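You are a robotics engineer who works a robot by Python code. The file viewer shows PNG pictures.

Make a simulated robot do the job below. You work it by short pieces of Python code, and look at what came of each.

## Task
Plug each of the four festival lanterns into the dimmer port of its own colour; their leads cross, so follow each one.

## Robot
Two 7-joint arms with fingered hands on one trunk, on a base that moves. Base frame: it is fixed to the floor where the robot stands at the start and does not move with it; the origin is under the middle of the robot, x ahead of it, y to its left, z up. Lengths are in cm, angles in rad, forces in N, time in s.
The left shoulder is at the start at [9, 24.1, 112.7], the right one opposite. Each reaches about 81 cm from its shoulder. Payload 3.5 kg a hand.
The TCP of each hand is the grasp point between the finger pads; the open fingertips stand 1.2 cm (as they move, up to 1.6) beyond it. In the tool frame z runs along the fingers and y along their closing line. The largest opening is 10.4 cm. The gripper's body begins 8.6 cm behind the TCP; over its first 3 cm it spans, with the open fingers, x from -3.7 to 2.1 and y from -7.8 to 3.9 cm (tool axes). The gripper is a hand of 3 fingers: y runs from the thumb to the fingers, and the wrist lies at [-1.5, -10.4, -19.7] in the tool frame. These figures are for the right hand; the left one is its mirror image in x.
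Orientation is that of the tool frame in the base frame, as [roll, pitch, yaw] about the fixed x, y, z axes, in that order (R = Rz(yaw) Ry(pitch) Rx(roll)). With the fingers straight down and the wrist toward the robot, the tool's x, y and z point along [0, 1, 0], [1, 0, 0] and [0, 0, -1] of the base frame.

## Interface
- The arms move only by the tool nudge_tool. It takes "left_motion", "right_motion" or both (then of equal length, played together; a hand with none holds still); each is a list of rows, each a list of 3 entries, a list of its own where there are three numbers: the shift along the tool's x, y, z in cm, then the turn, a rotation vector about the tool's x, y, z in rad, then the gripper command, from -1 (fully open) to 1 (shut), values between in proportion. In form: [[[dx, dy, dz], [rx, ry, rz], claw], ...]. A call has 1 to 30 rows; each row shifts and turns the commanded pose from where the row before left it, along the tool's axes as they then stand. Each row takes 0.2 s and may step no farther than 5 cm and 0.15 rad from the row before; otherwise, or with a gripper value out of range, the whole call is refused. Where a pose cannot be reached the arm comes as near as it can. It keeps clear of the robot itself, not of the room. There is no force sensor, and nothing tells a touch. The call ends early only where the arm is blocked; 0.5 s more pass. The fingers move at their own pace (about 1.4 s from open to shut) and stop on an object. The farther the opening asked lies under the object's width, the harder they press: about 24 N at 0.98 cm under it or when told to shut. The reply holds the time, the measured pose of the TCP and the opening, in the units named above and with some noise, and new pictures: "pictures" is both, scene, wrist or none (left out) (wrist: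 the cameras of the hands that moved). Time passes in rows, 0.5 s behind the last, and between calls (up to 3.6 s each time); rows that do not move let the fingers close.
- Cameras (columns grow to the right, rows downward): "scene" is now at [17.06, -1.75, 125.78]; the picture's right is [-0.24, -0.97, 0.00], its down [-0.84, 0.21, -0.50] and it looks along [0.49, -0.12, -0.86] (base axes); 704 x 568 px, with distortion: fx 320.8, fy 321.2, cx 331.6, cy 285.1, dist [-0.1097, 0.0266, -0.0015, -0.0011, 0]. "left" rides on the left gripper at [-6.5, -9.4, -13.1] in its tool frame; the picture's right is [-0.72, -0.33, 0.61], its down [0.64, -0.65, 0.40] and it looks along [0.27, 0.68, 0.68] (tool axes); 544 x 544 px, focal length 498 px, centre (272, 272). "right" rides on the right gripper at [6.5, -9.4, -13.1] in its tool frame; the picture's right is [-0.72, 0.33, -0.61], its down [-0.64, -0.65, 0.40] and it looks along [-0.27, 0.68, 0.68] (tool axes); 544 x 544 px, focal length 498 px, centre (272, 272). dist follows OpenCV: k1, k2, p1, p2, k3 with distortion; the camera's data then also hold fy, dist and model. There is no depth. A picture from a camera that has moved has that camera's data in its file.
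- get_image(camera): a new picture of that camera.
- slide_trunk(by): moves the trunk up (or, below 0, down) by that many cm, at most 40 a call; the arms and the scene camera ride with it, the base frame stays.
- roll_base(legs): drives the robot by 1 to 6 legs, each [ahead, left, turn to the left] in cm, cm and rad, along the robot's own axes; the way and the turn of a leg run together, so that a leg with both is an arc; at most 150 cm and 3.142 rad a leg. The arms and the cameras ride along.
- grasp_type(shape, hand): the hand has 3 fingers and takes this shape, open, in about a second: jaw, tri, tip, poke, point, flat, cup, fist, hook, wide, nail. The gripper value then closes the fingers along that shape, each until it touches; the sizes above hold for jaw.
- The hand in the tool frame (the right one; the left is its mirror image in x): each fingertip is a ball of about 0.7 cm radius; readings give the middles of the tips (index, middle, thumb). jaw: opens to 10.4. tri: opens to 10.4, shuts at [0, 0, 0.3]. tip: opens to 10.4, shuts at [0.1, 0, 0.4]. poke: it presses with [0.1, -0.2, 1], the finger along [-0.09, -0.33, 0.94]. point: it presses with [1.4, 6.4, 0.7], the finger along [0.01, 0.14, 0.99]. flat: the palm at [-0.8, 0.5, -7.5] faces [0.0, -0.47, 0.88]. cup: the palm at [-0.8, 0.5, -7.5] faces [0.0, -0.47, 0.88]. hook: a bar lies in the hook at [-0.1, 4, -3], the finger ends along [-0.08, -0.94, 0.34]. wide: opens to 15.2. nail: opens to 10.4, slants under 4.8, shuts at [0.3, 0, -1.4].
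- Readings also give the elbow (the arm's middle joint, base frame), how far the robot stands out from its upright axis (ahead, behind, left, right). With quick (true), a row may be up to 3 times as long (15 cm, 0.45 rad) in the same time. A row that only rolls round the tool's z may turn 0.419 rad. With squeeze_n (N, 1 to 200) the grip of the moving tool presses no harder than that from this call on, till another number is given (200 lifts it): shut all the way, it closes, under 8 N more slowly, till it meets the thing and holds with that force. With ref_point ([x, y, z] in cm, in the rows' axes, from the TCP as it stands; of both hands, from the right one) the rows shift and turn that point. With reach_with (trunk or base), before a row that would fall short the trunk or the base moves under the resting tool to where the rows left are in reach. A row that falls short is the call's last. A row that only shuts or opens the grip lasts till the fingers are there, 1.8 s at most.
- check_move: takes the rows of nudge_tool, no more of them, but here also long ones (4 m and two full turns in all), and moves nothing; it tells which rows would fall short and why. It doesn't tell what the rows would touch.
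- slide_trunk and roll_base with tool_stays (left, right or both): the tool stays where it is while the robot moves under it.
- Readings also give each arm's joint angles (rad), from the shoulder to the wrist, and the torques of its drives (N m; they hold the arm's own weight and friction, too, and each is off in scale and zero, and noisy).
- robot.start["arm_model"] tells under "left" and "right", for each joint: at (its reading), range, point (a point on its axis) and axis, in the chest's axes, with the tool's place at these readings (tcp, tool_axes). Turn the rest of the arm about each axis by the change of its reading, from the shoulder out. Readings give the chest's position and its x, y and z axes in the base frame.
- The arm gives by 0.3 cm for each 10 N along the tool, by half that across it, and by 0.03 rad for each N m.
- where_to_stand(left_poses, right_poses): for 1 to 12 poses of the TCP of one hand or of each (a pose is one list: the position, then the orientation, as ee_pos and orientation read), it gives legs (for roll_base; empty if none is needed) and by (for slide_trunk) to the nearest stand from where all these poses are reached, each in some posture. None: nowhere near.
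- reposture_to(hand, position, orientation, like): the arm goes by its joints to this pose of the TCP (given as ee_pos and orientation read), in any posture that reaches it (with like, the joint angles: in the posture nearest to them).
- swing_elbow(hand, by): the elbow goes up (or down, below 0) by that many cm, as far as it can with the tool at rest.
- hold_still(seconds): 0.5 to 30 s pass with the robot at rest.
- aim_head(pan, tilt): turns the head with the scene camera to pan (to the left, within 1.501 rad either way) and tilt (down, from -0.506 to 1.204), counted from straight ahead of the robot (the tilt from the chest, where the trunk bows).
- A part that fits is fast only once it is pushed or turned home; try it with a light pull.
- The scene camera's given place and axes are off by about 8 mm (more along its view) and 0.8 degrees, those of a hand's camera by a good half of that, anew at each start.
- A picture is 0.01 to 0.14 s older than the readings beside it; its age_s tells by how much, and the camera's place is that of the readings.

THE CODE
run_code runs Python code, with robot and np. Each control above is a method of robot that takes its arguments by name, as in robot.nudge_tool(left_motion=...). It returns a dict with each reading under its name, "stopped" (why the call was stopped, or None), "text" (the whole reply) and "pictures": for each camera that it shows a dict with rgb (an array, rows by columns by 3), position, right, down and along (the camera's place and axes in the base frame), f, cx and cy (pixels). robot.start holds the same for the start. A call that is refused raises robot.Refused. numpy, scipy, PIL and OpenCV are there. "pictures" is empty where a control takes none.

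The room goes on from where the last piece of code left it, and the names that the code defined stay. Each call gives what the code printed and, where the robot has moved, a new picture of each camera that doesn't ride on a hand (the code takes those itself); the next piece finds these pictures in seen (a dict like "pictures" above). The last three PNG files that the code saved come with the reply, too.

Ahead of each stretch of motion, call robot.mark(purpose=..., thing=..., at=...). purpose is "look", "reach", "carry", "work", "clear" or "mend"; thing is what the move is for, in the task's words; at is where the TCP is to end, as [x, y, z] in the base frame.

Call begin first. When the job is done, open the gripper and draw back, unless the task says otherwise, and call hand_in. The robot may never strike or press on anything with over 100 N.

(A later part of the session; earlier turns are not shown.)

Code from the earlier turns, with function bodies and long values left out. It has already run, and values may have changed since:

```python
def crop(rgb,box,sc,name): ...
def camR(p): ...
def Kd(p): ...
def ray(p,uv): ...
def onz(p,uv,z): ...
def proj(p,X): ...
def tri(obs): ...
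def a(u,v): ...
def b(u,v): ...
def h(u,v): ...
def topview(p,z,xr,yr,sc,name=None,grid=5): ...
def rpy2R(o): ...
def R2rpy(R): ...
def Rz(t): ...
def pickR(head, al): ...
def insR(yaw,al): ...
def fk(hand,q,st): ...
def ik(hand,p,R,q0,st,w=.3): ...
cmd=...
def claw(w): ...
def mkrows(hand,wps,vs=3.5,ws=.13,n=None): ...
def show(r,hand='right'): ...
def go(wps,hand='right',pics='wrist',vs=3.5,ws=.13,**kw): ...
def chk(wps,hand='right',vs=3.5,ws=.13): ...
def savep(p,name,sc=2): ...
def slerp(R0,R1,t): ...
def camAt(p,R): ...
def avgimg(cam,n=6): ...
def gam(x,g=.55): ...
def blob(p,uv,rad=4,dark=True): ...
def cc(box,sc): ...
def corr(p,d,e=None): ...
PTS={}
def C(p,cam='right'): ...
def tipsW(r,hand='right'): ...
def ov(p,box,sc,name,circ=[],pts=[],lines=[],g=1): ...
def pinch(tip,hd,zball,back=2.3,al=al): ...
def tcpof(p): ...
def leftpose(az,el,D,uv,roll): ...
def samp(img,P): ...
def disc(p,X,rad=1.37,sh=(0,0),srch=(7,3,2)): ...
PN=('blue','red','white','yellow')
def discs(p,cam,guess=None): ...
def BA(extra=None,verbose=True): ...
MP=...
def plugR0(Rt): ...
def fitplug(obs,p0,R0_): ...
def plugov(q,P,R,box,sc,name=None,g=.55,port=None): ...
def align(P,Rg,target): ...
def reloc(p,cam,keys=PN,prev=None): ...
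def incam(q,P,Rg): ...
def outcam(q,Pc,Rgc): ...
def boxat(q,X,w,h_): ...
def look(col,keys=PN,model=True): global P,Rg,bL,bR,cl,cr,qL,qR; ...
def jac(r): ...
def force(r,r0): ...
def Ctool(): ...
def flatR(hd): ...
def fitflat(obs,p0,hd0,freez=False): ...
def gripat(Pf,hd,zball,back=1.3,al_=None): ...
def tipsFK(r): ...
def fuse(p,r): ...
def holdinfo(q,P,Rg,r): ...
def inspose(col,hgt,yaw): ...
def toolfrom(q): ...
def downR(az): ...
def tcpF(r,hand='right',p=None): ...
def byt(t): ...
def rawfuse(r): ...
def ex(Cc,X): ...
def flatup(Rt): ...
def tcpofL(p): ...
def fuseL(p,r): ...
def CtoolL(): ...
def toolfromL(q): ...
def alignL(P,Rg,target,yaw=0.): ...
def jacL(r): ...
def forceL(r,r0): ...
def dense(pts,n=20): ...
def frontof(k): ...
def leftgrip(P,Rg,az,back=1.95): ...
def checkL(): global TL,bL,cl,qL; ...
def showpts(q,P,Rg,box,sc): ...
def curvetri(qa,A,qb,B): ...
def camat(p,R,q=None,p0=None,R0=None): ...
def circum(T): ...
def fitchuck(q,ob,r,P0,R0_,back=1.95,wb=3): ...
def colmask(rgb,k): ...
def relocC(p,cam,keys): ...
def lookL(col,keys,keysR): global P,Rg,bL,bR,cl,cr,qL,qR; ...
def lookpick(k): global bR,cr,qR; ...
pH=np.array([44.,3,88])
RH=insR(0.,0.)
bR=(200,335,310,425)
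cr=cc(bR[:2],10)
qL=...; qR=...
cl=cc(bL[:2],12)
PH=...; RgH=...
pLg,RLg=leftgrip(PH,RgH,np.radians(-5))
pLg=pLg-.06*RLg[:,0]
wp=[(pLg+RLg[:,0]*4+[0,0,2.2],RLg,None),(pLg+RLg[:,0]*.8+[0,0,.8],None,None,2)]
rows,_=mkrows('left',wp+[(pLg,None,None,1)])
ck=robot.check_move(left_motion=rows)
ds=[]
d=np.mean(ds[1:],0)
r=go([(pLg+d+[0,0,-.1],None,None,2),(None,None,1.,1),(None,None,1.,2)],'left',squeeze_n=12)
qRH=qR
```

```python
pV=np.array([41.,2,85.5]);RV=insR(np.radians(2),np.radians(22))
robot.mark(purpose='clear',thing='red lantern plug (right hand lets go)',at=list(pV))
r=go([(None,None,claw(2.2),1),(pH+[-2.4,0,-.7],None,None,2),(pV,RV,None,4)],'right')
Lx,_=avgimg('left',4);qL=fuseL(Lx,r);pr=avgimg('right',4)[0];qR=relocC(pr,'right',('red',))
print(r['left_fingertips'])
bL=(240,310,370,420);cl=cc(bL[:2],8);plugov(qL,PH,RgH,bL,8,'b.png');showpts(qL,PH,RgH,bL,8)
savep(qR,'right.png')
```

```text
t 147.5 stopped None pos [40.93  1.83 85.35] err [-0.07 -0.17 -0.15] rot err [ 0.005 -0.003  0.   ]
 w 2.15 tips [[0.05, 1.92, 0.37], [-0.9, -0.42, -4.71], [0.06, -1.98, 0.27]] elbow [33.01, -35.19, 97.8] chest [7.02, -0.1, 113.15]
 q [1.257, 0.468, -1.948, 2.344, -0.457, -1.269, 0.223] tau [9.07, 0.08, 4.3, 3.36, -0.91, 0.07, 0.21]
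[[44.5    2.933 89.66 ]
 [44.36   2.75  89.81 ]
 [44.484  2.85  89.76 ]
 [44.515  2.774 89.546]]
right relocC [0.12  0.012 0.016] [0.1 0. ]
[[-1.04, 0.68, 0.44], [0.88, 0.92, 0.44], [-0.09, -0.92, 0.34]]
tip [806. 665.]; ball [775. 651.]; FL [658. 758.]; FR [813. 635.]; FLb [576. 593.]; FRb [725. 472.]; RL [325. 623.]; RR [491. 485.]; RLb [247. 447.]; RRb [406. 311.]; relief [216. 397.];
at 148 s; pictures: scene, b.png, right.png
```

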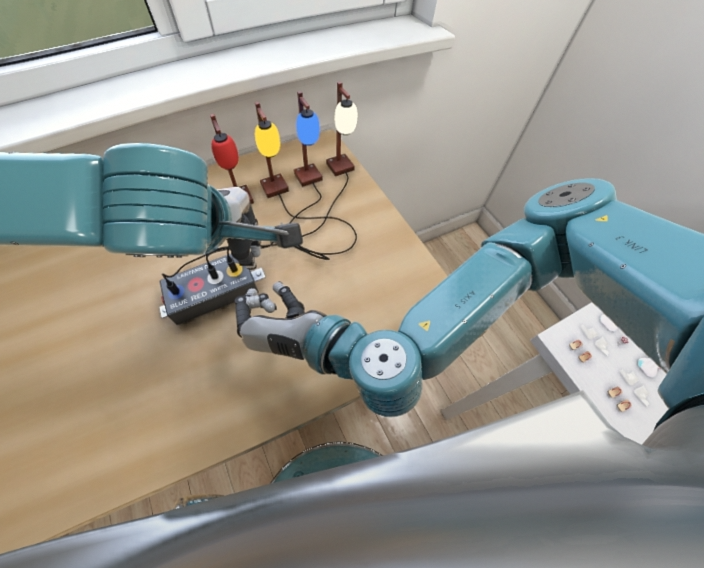

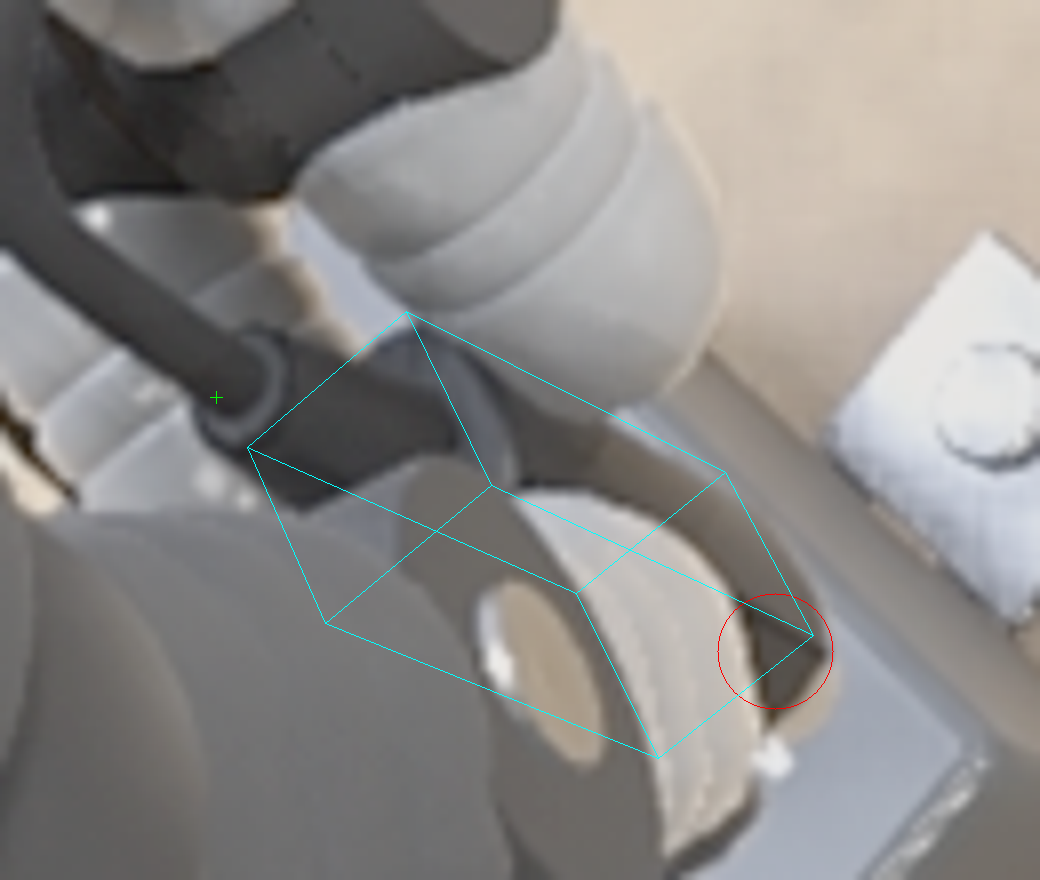

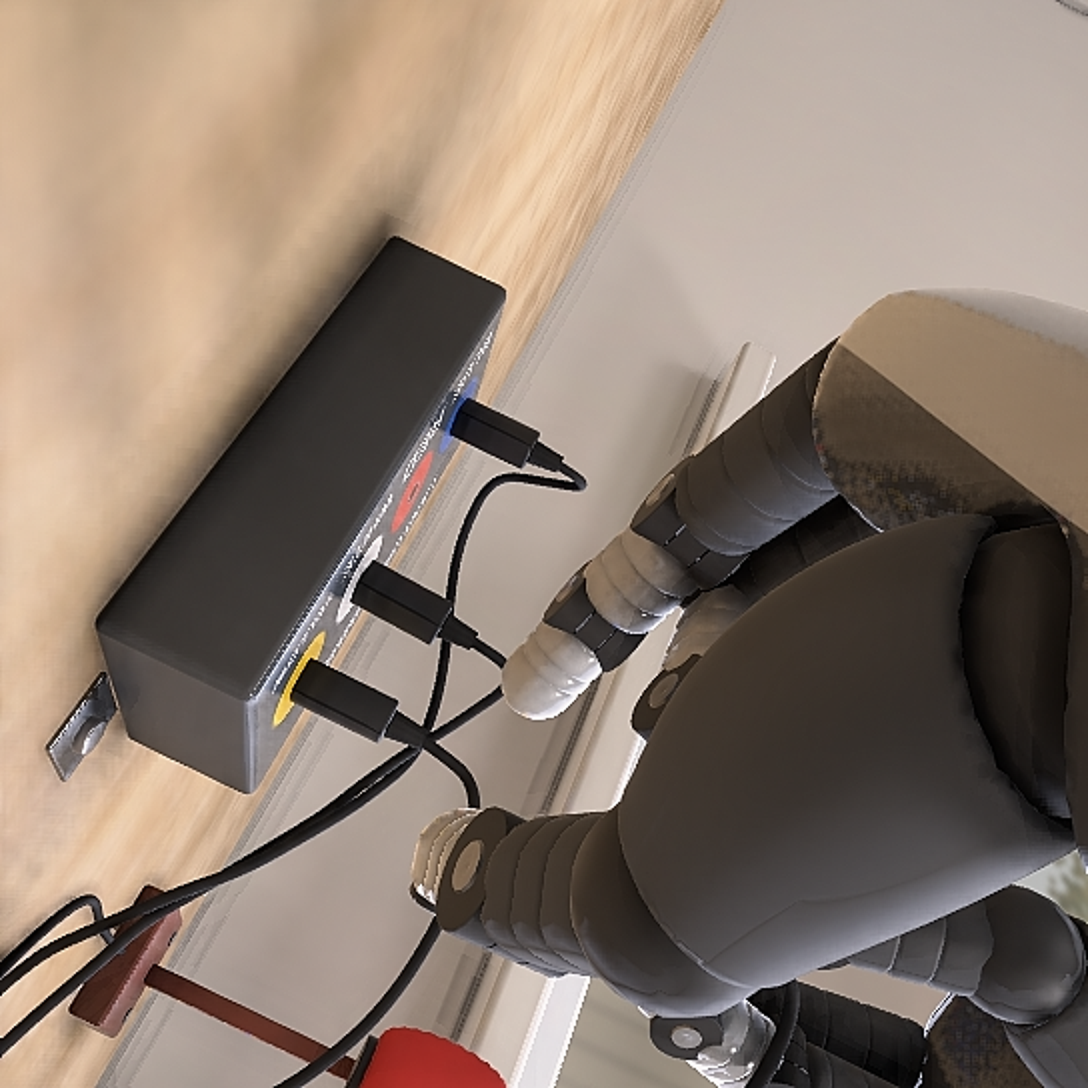

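```python
P,Rg=fitchuck(qL,{'relief':cl(240,385),'RRb':cl(420,322),'RR':cl(515,495),'FRb':cl(735,495),'FR':cl(828,652),'ball':cl(785,682)},r,PH,RgH,wb=10)
print(P,Rg);HOLDL=incam(qL,P,Rg)
port=PTS['Pred']
wp=[alignL(P,Rg,np.array(t),np.radians(y))+(None,) for t,y in [((45.2,9,86.2),-8),((47.3,13.3,84.8),-14),(port+[-.1,0,2.3],-14),(port+[0,0,.8],-14)]]
rows,_=mkrows('left',wp,3.2);ck=robot.check_move(left_motion=rows);print(len(rows),ck['text'])
if 'every row is in reach' in ck['text']:
    robot.mark(purpose='carry',thing='red lantern plug to the red port',at=list(wp[-1][0]))
    r=go(wp,'left',vs=3.2)
    lookL('red',('red',),('red',));savep(qL,'left.png');showpts(qR,P,Rg,bR,10);showpts(qL,P,Rg,bL,8)
```

```text
res [-0.1  0.9  0.7 -0.7 -0.3 -1.4  0.1  0.1 -0.2  0.3 -0.  -0.3 -1.9 -0.9 -0.6 -0.1  0.1 -0.1]
[44.414  2.85  87.286] [[-0.998  0.032 -0.061]
 [ 0.032  0.999 -0.003]
 [ 0.061 -0.005 -0.998]]
6 every row is in reach
left fingertips at the last pose, as now bent (base frame): [[48.6, 12.5, 83.9], [49.4, 14.1, 83.8], [47.3, 13.8, 83.9]]
t 149.1 stopped None pos [48.38 13.5  84.06] err [ 0.05  -0.057 -0.01 ] rot err [-0.001  0.002  0.001]
 w 0.18 tips [[-1.04, 0.68, 0.44], [0.88, 0.92, 0.44], [-0.09, -0.92, 0.34]] elbow [30.79, 45.03, 110.43] chest [7.16, 0.04, 112.93]
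 q [1.703, 0.857, -1.833, 2.204, 0.695, -1.052, 1.302] tau [9.32, 0.73, 5.46, 1.37, -0.46, 0.06, 0.09]
right relocC [ 0.133 -0.002  0.018] [ 0.1 -0. ]
left reloc [ 0.036  0.008 -0.008] {'red': np.float64(0.84)} [0. 0.]
tip-port [ 0.141 -0.004  0.575] axis [-0.002  0.001 -1.   ]
tip [331. 353.]; ball [372. 373.]; FL [530. 331.]; FR [485. 395.]; FLb [477. 455.]; FRb [431. 521.]; RL [901. 512.]; RR [867. 581.]; RLb [842. 633.]; RRb [807. 704.]; relief [1004.  680.]; 
tip [759. 567.]; ball [729. 552.]; FL [614. 653.]; FR [770. 526.]; FLb [530. 492.]; FRb [680. 368.]; RL [288. 497.]; RR [456. 356.]; RLb [209. 326.]; RRb [369. 189.]; relief [184. 264.];
at 149 s; pictures: scene, a.png, b.png, left.png
```

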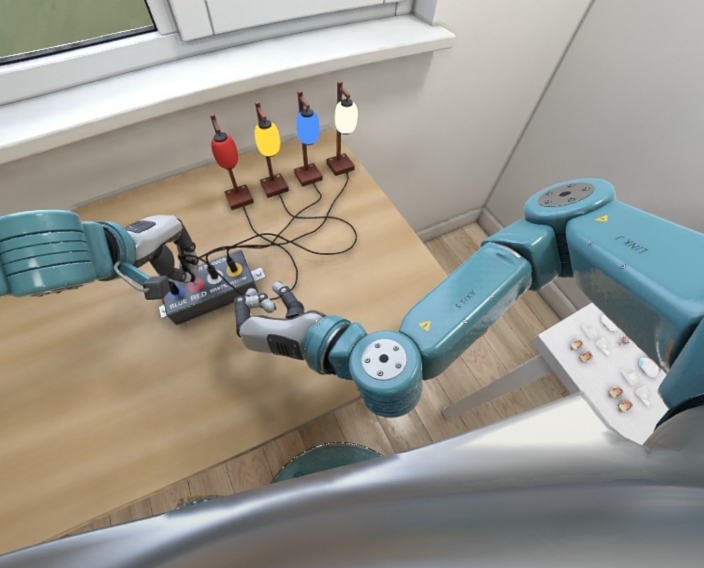

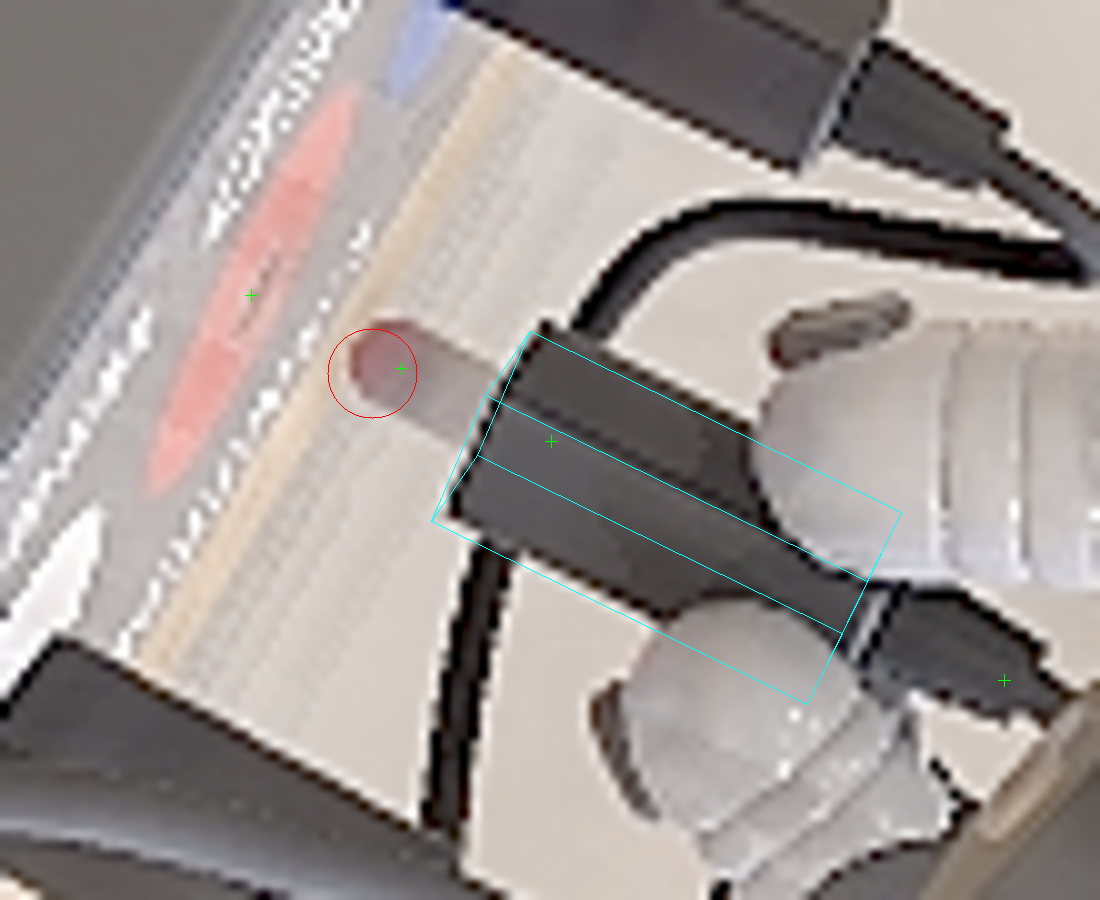

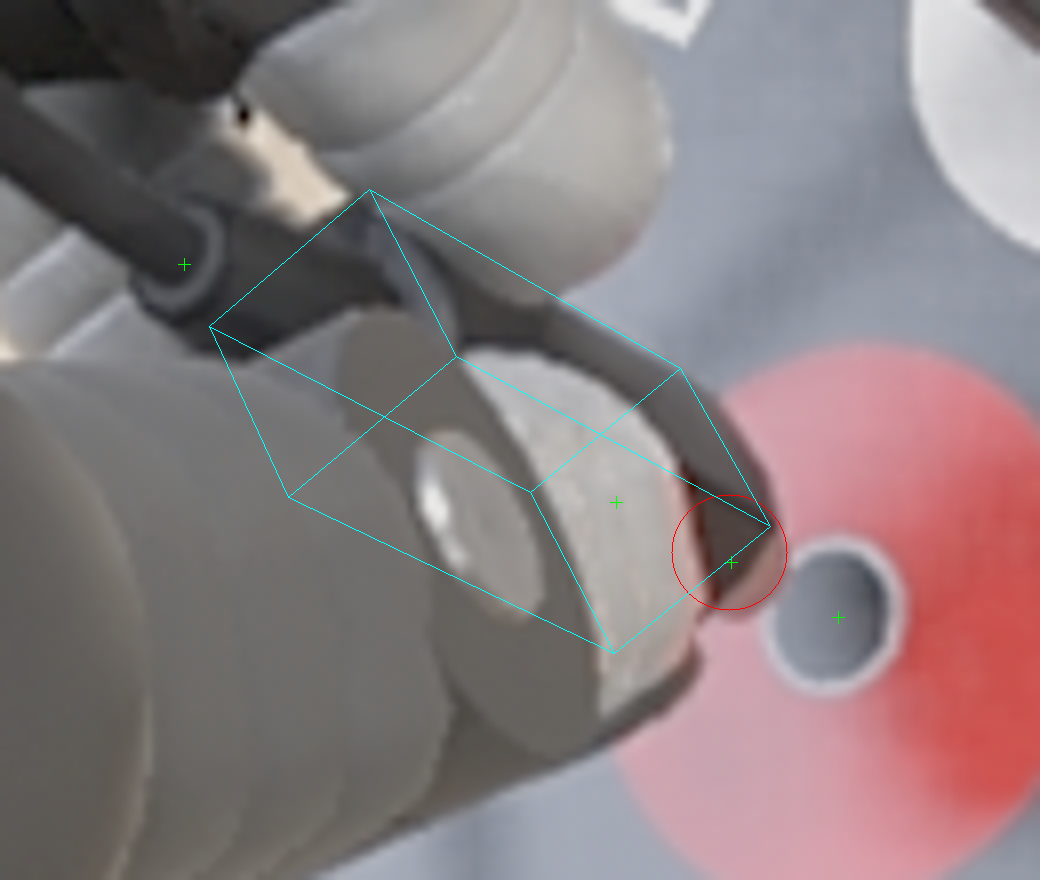

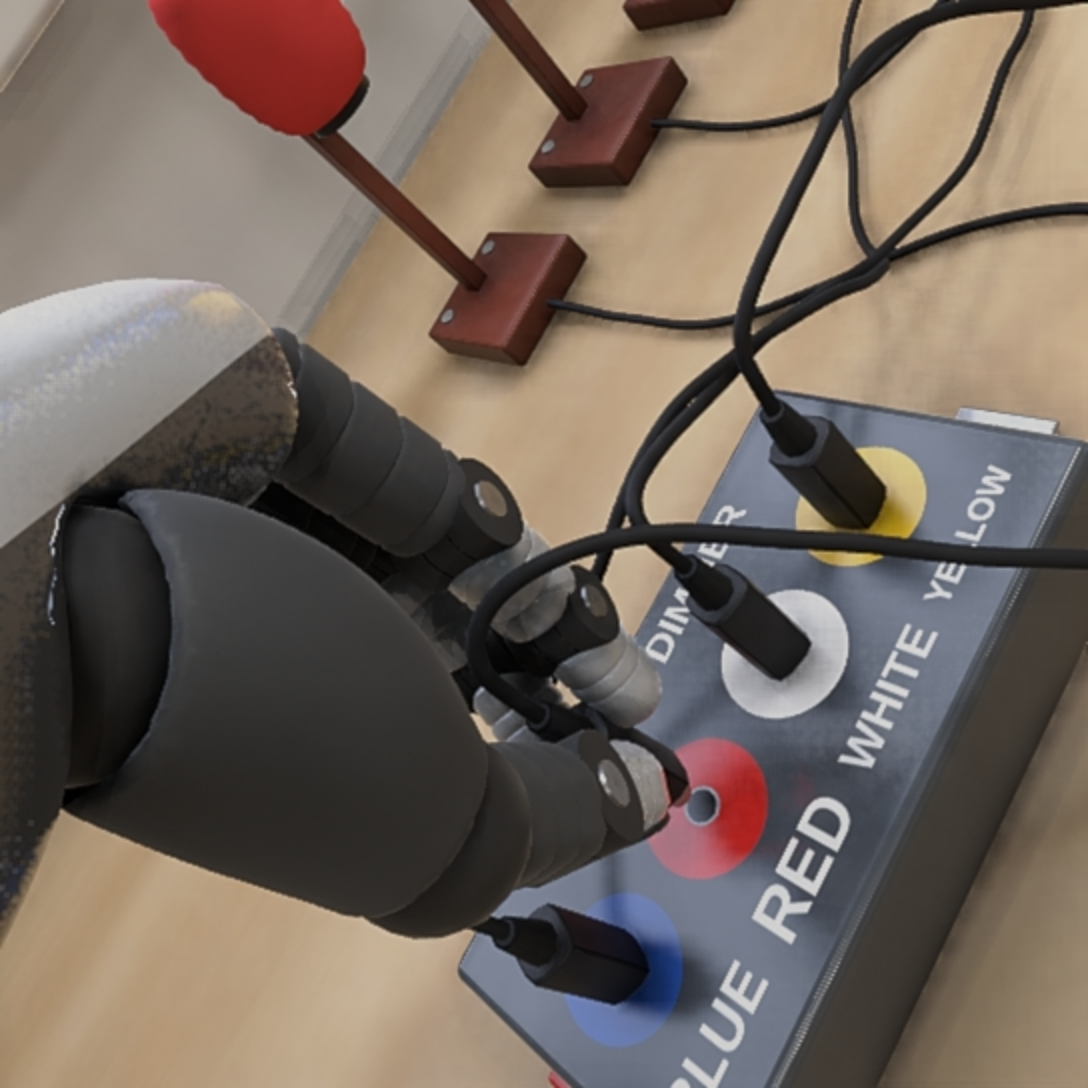

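```python
P,Rg=fitplug([(qR,{'ball':cr(392,362),'FL':cr(545,321),'FR':cr(500,392),'FRb':cr(446,515),'relief':cr(1020,682)}),(qL,{'relief':cl(180,260),'RRb':cl(370,195),'RR':cl(458,352),'FRb':cl(682,372),'FR':cl(774,528),'ball':cl(728,558)})],P,Rg)
print(P+Rg@MP['tip']-port,Rg[:,2]);HOLDL=incam(qL,P,Rg)
p1,R1=alignL(P,Rg,port+[0,0,.12])
robot.mark(purpose='work',thing='red lantern plug into the red port',at=list(p1+[0,0,-1.1]))
r=go([(p1,R1,None,2)],'left');rrefL=r;c0=p1.copy()
lookL('red',('red',),('red',));savep(qR,'right.png')
```

```text
res [-0.3  0.5  0.2  0.6  0.1  0.1  0.1  0.2 -0.2 -0.   0.3  0.3 -0.3 -0.7 -0.   0.2 -0.3  0.3 -0.   0.3  0.5  0.3]
[0.042 0.006 0.656] [-0.009  0.008 -1.   ]
t 149.8 stopped None pos [48.28 13.52 83.61] err [ 0.024 -0.057  0.077] rot err [-0.003  0.006  0.002]
 w 0.18 tips [[-1.04, 0.68, 0.44], [0.88, 0.92, 0.44], [-0.09, -0.92, 0.34]] elbow [30.45, 44.99, 109.84] chest [7.16, 0.05, 112.93]
 q [1.679, 0.864, -1.834, 2.206, 0.658, -1.042, 1.318] tau [9.35, 0.01, 5.27, 0.98, -0.46, 0.19, 0.1]
right relocC [-0.124  0.032 -0.015] [-0.1  0. ]
left reloc [ 0.004  0.127 -0.027] {'red': np.float64(0.75)} [0. 0.]
tip-port [-0.101 -0.026  0.137] axis [-0.003 -0.    -1.   ]
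at 150 s; pictures: scene, a.png, b.png, right.png
```

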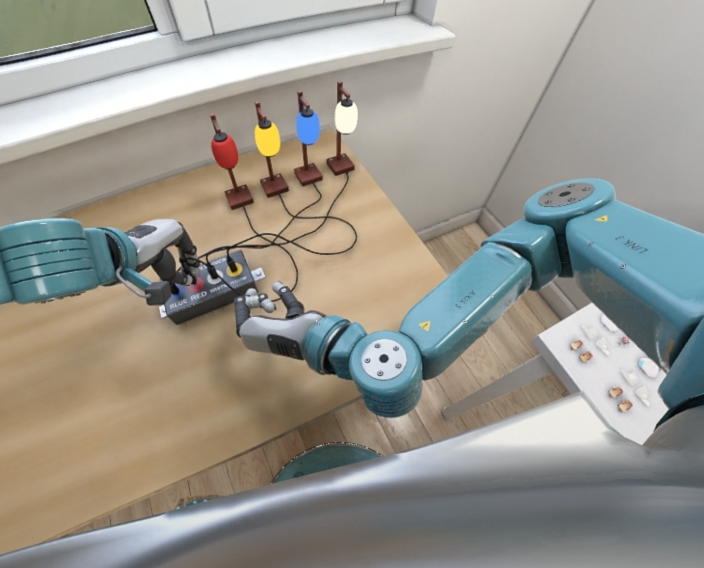

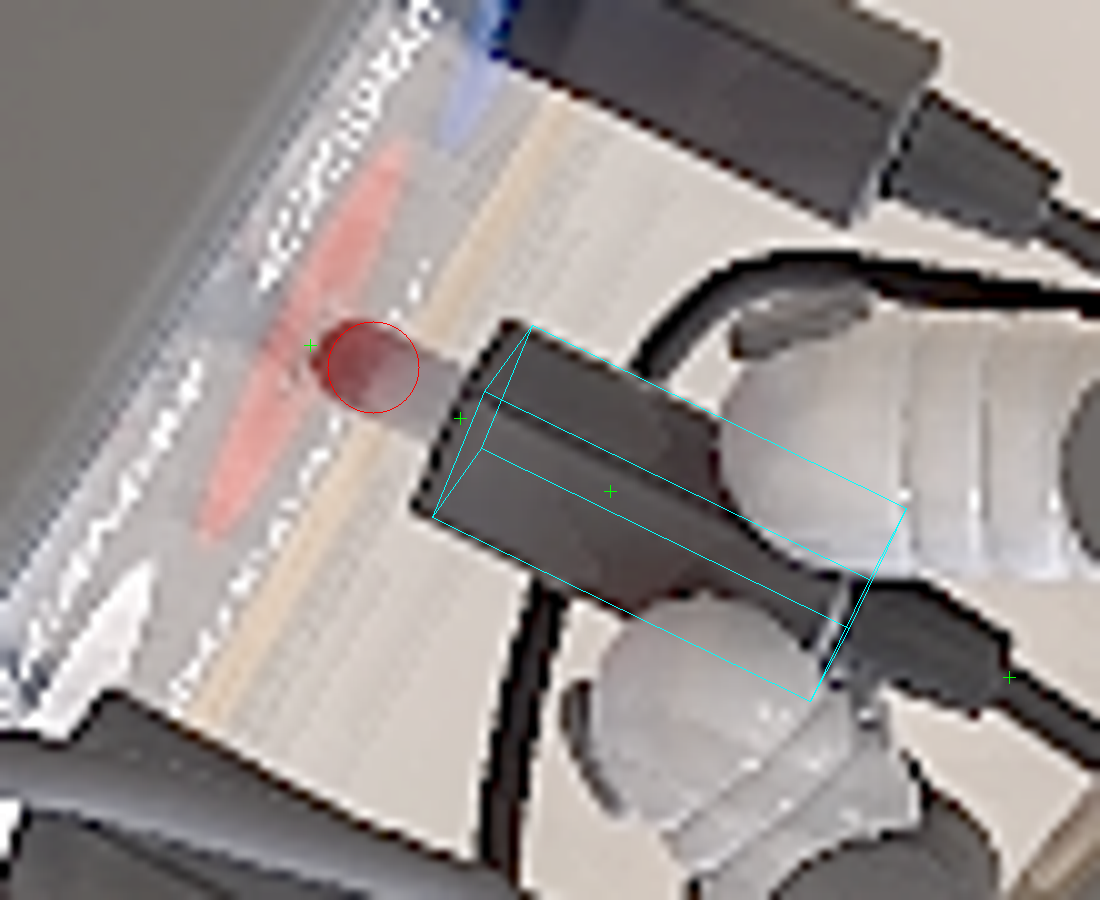

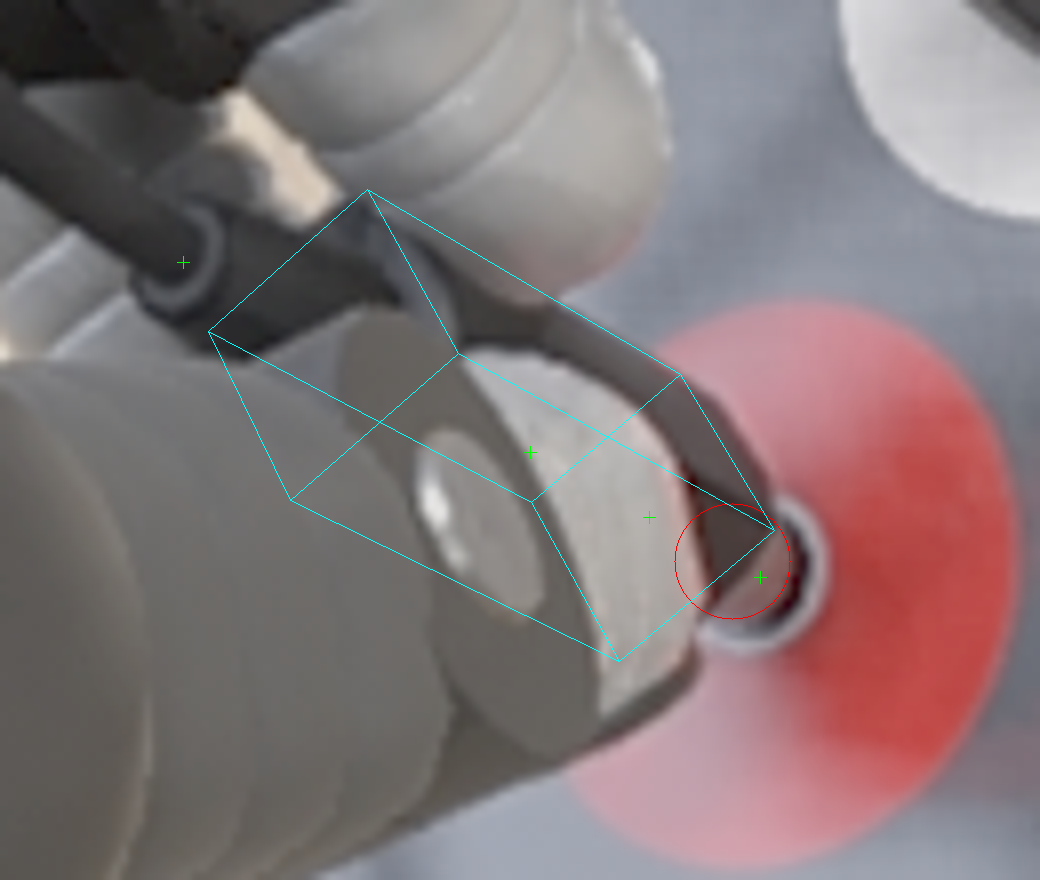

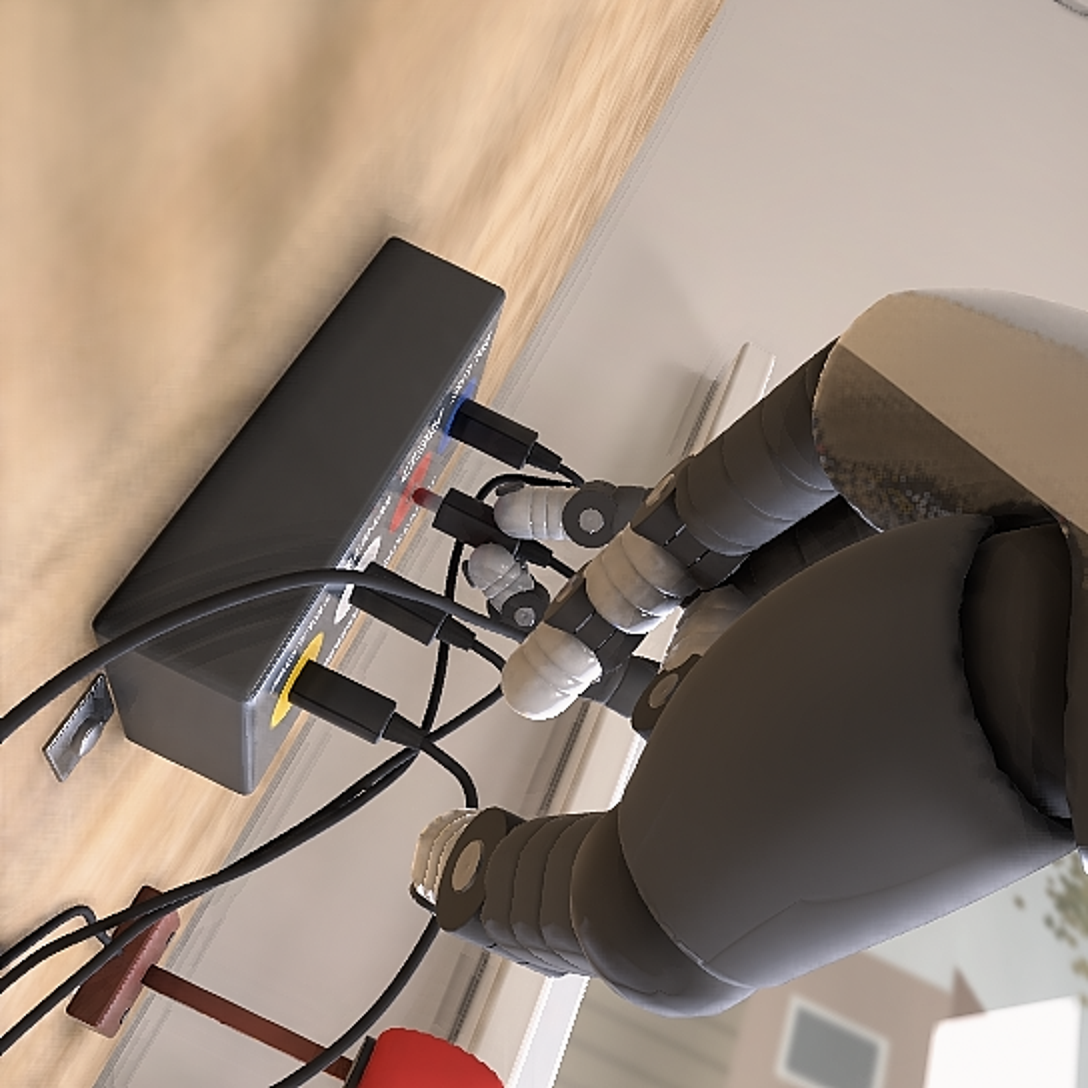

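```python
c0=c0+[.09,.02,0]
r=go([(c0+[0,0,-.1],None,None,1),(c0+[0,0,-.5],None,None,1),(c0+[-.06,.04,-1.05],None,None,1)],'left');print('F',forceL(r,rrefL))
lookL('red',('red',),('red',))
```

```text
t 151.0 stopped None pos [48.44 13.66 82.94] err [0.154 0.023 0.457] rot err [-0.005 -0.001  0.001]
 w 0.2 tips [[-1.04, 0.68, 0.44], [0.88, 0.92, 0.44], [-0.09, -0.92, 0.34]] elbow [31.14, 44.84, 109.74] chest [6.98, -0.03, 113.02]
 q [1.674, 0.86, -1.855, 2.196, 0.63, -1.021, 1.332] tau [7.57, 0.25, 3.46, 0.76, 0.02, -0.07, 0.03]
F [ 0.606 -0.627  4.167]
right relocC [-0.11   0.043 -0.013] [-0.1  0. ]
left reloc [ 0.044  0.011 -0.008] {'red': np.float64(0.75)} [0. 0.]
tip-port [-0.047  0.018 -0.389] axis [ 0.001 -0.005 -1.   ]
at 151 s; pictures: scene, a.png, b.png
```

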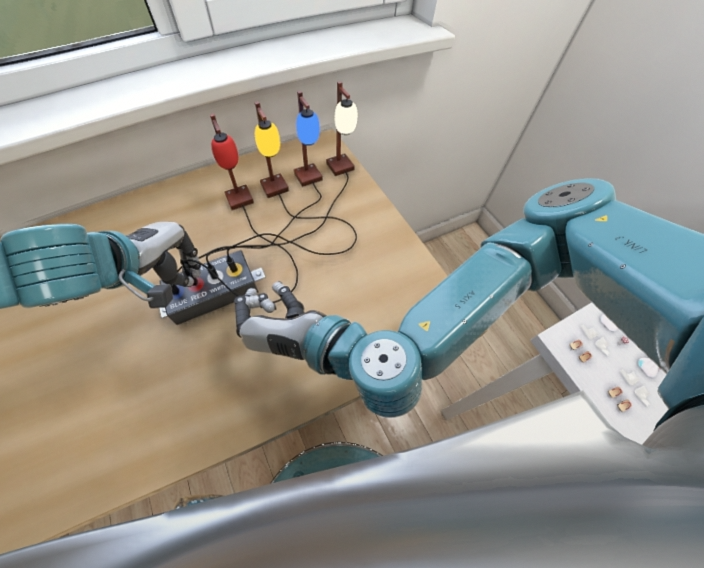

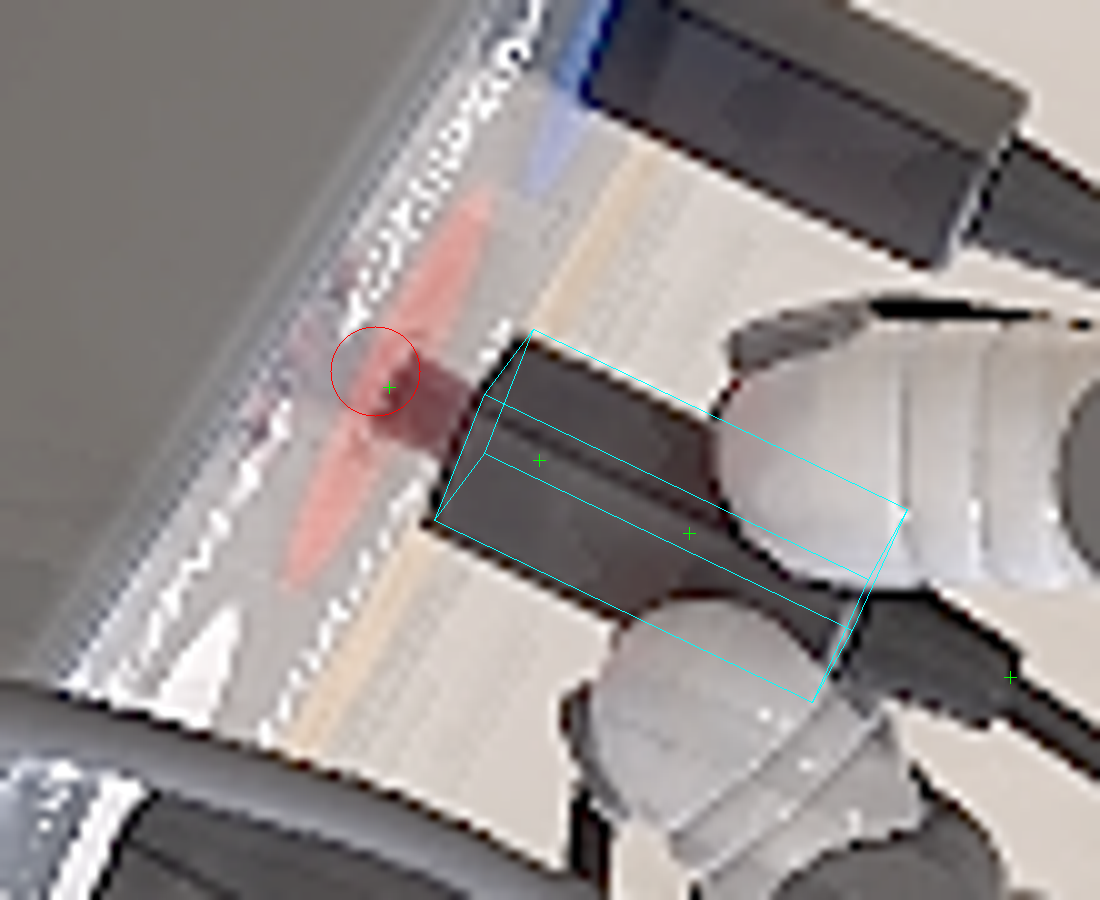

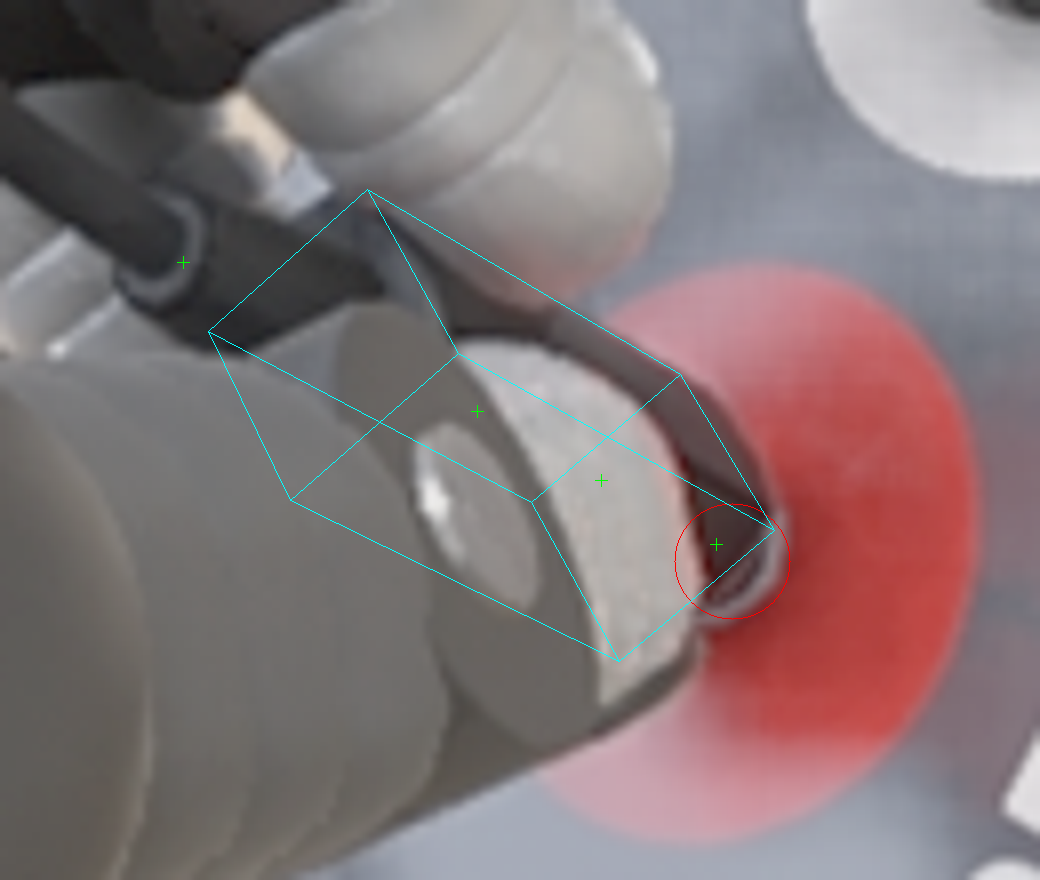

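```python
r=go([(c0+[-.09,.07,-2.1],None,None,3)],'left');print('F',forceL(r,rrefL))
lookL('red',('red',),('red',))
```

```text
t 151.8 stopped None pos [48.25 13.7  82.39] err [-0.006  0.033  0.957] rot err [-0.005 -0.008  0.   ]
 w 0.26 tips [[-0.92, 0.65, 0.38], [0.88, 0.92, 0.44], [-0.24, -0.94, 0.27]] elbow [30.4, 45.11, 109.38] chest [6.95, -0.06, 113.07]
 q [1.651, 0.859, -1.859, 2.19, 0.595, -1.016, 1.342] tau [3.31, -0.12, 0.06, 0.87, 1.16, -0.26, 0.02]
F [ 2.282  0.238 13.294]
right relocC [-0.047  0.052 -0.004] [-0.  0.]
left reloc [-0.083  0.035 -0.   ] {'red': np.float64(0.59)} [-0.  0.]
tip-port [-0.11  -0.005 -0.977] axis [ 0.009 -0.005 -1.   ]
at 152 s; pictures: scene, a.png, b.png
```

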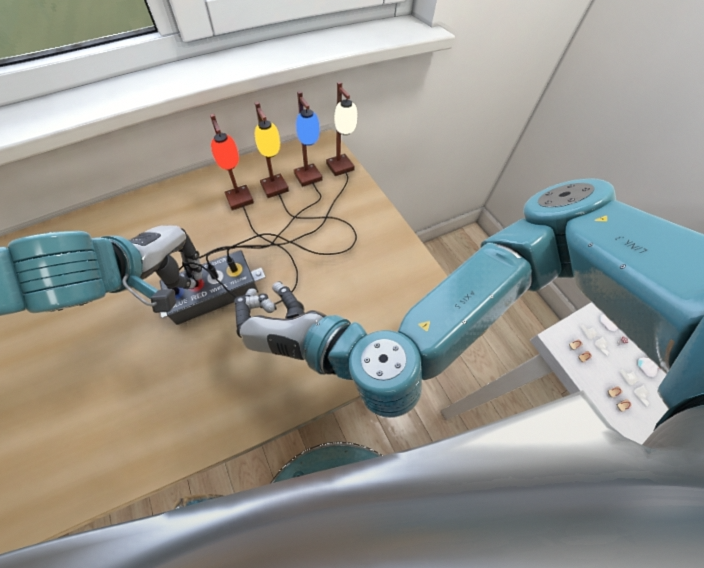

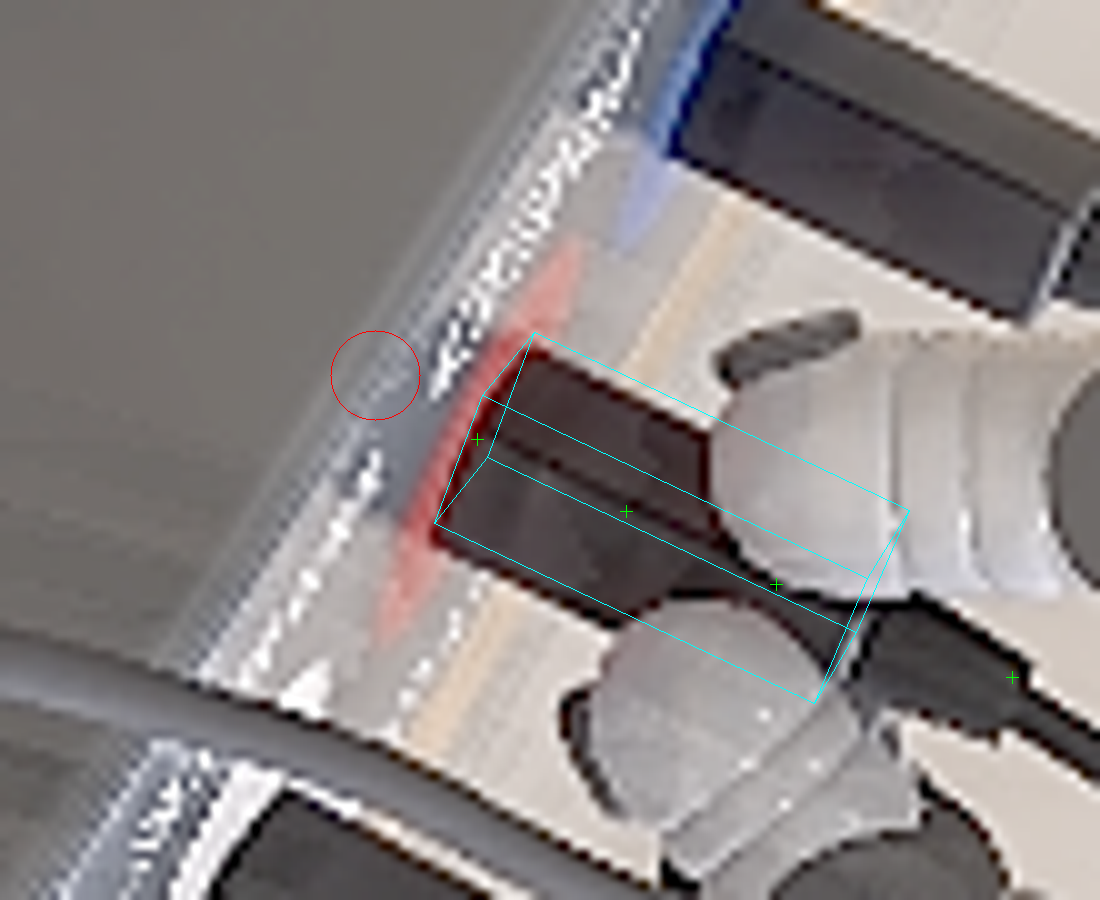

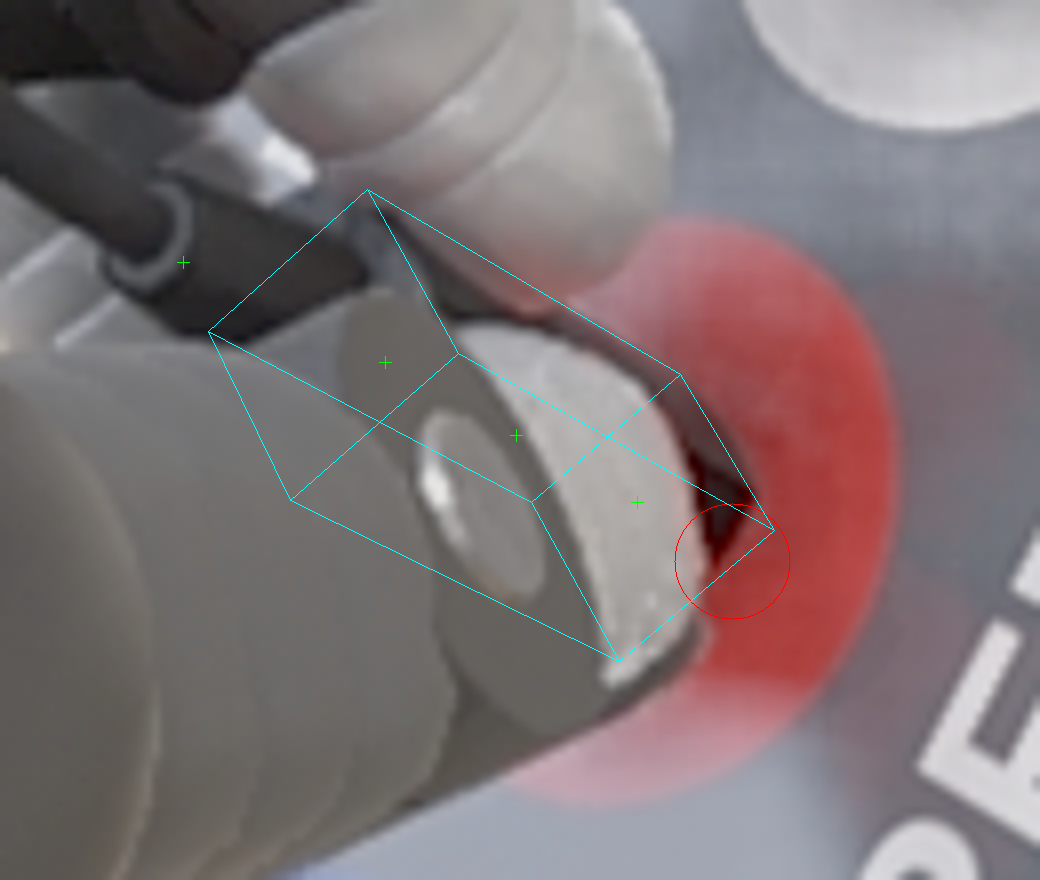

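```python
r=go([(c0+[0,.02,-1.2],None,None,2),(c0+[0,0,-.9],None,None,1)],'left');print('F',forceL(r,rrefL))
lookL('red',('red',),('red',))
```

```text
t 152.6 stopped None pos [48.16 13.72 82.52] err [-0.186  0.123 -0.113] rot err [-0.002  0.007  0.002]
 w 0.19 tips [[-1.02, 0.67, 0.54], [0.88, 0.91, 0.6], [-0.24, -0.94, 0.27]] elbow [30.74, 45.24, 109.57] chest [7.16, -0.02, 113.06]
 q [1.66, 0.86, -1.854, 2.196, 0.623, -1.026, 1.332] tau [11.39, 0.22, 6.75, 1.78, -0.37, 0.36, 0.08]
F [ 2.292 -1.362 -6.535]
right relocC [-0.024  0.042 -0.001] [-0.  0.]
left reloc [-0.001  0.023 -0.005] {'red': np.float64(0.64)} [-0.  0.]
tip-port [-0.244  0.086 -0.752] axis [-0.006 -0.002 -1.   ]
at 153 s; pictures: scene, a.png, b.png
```

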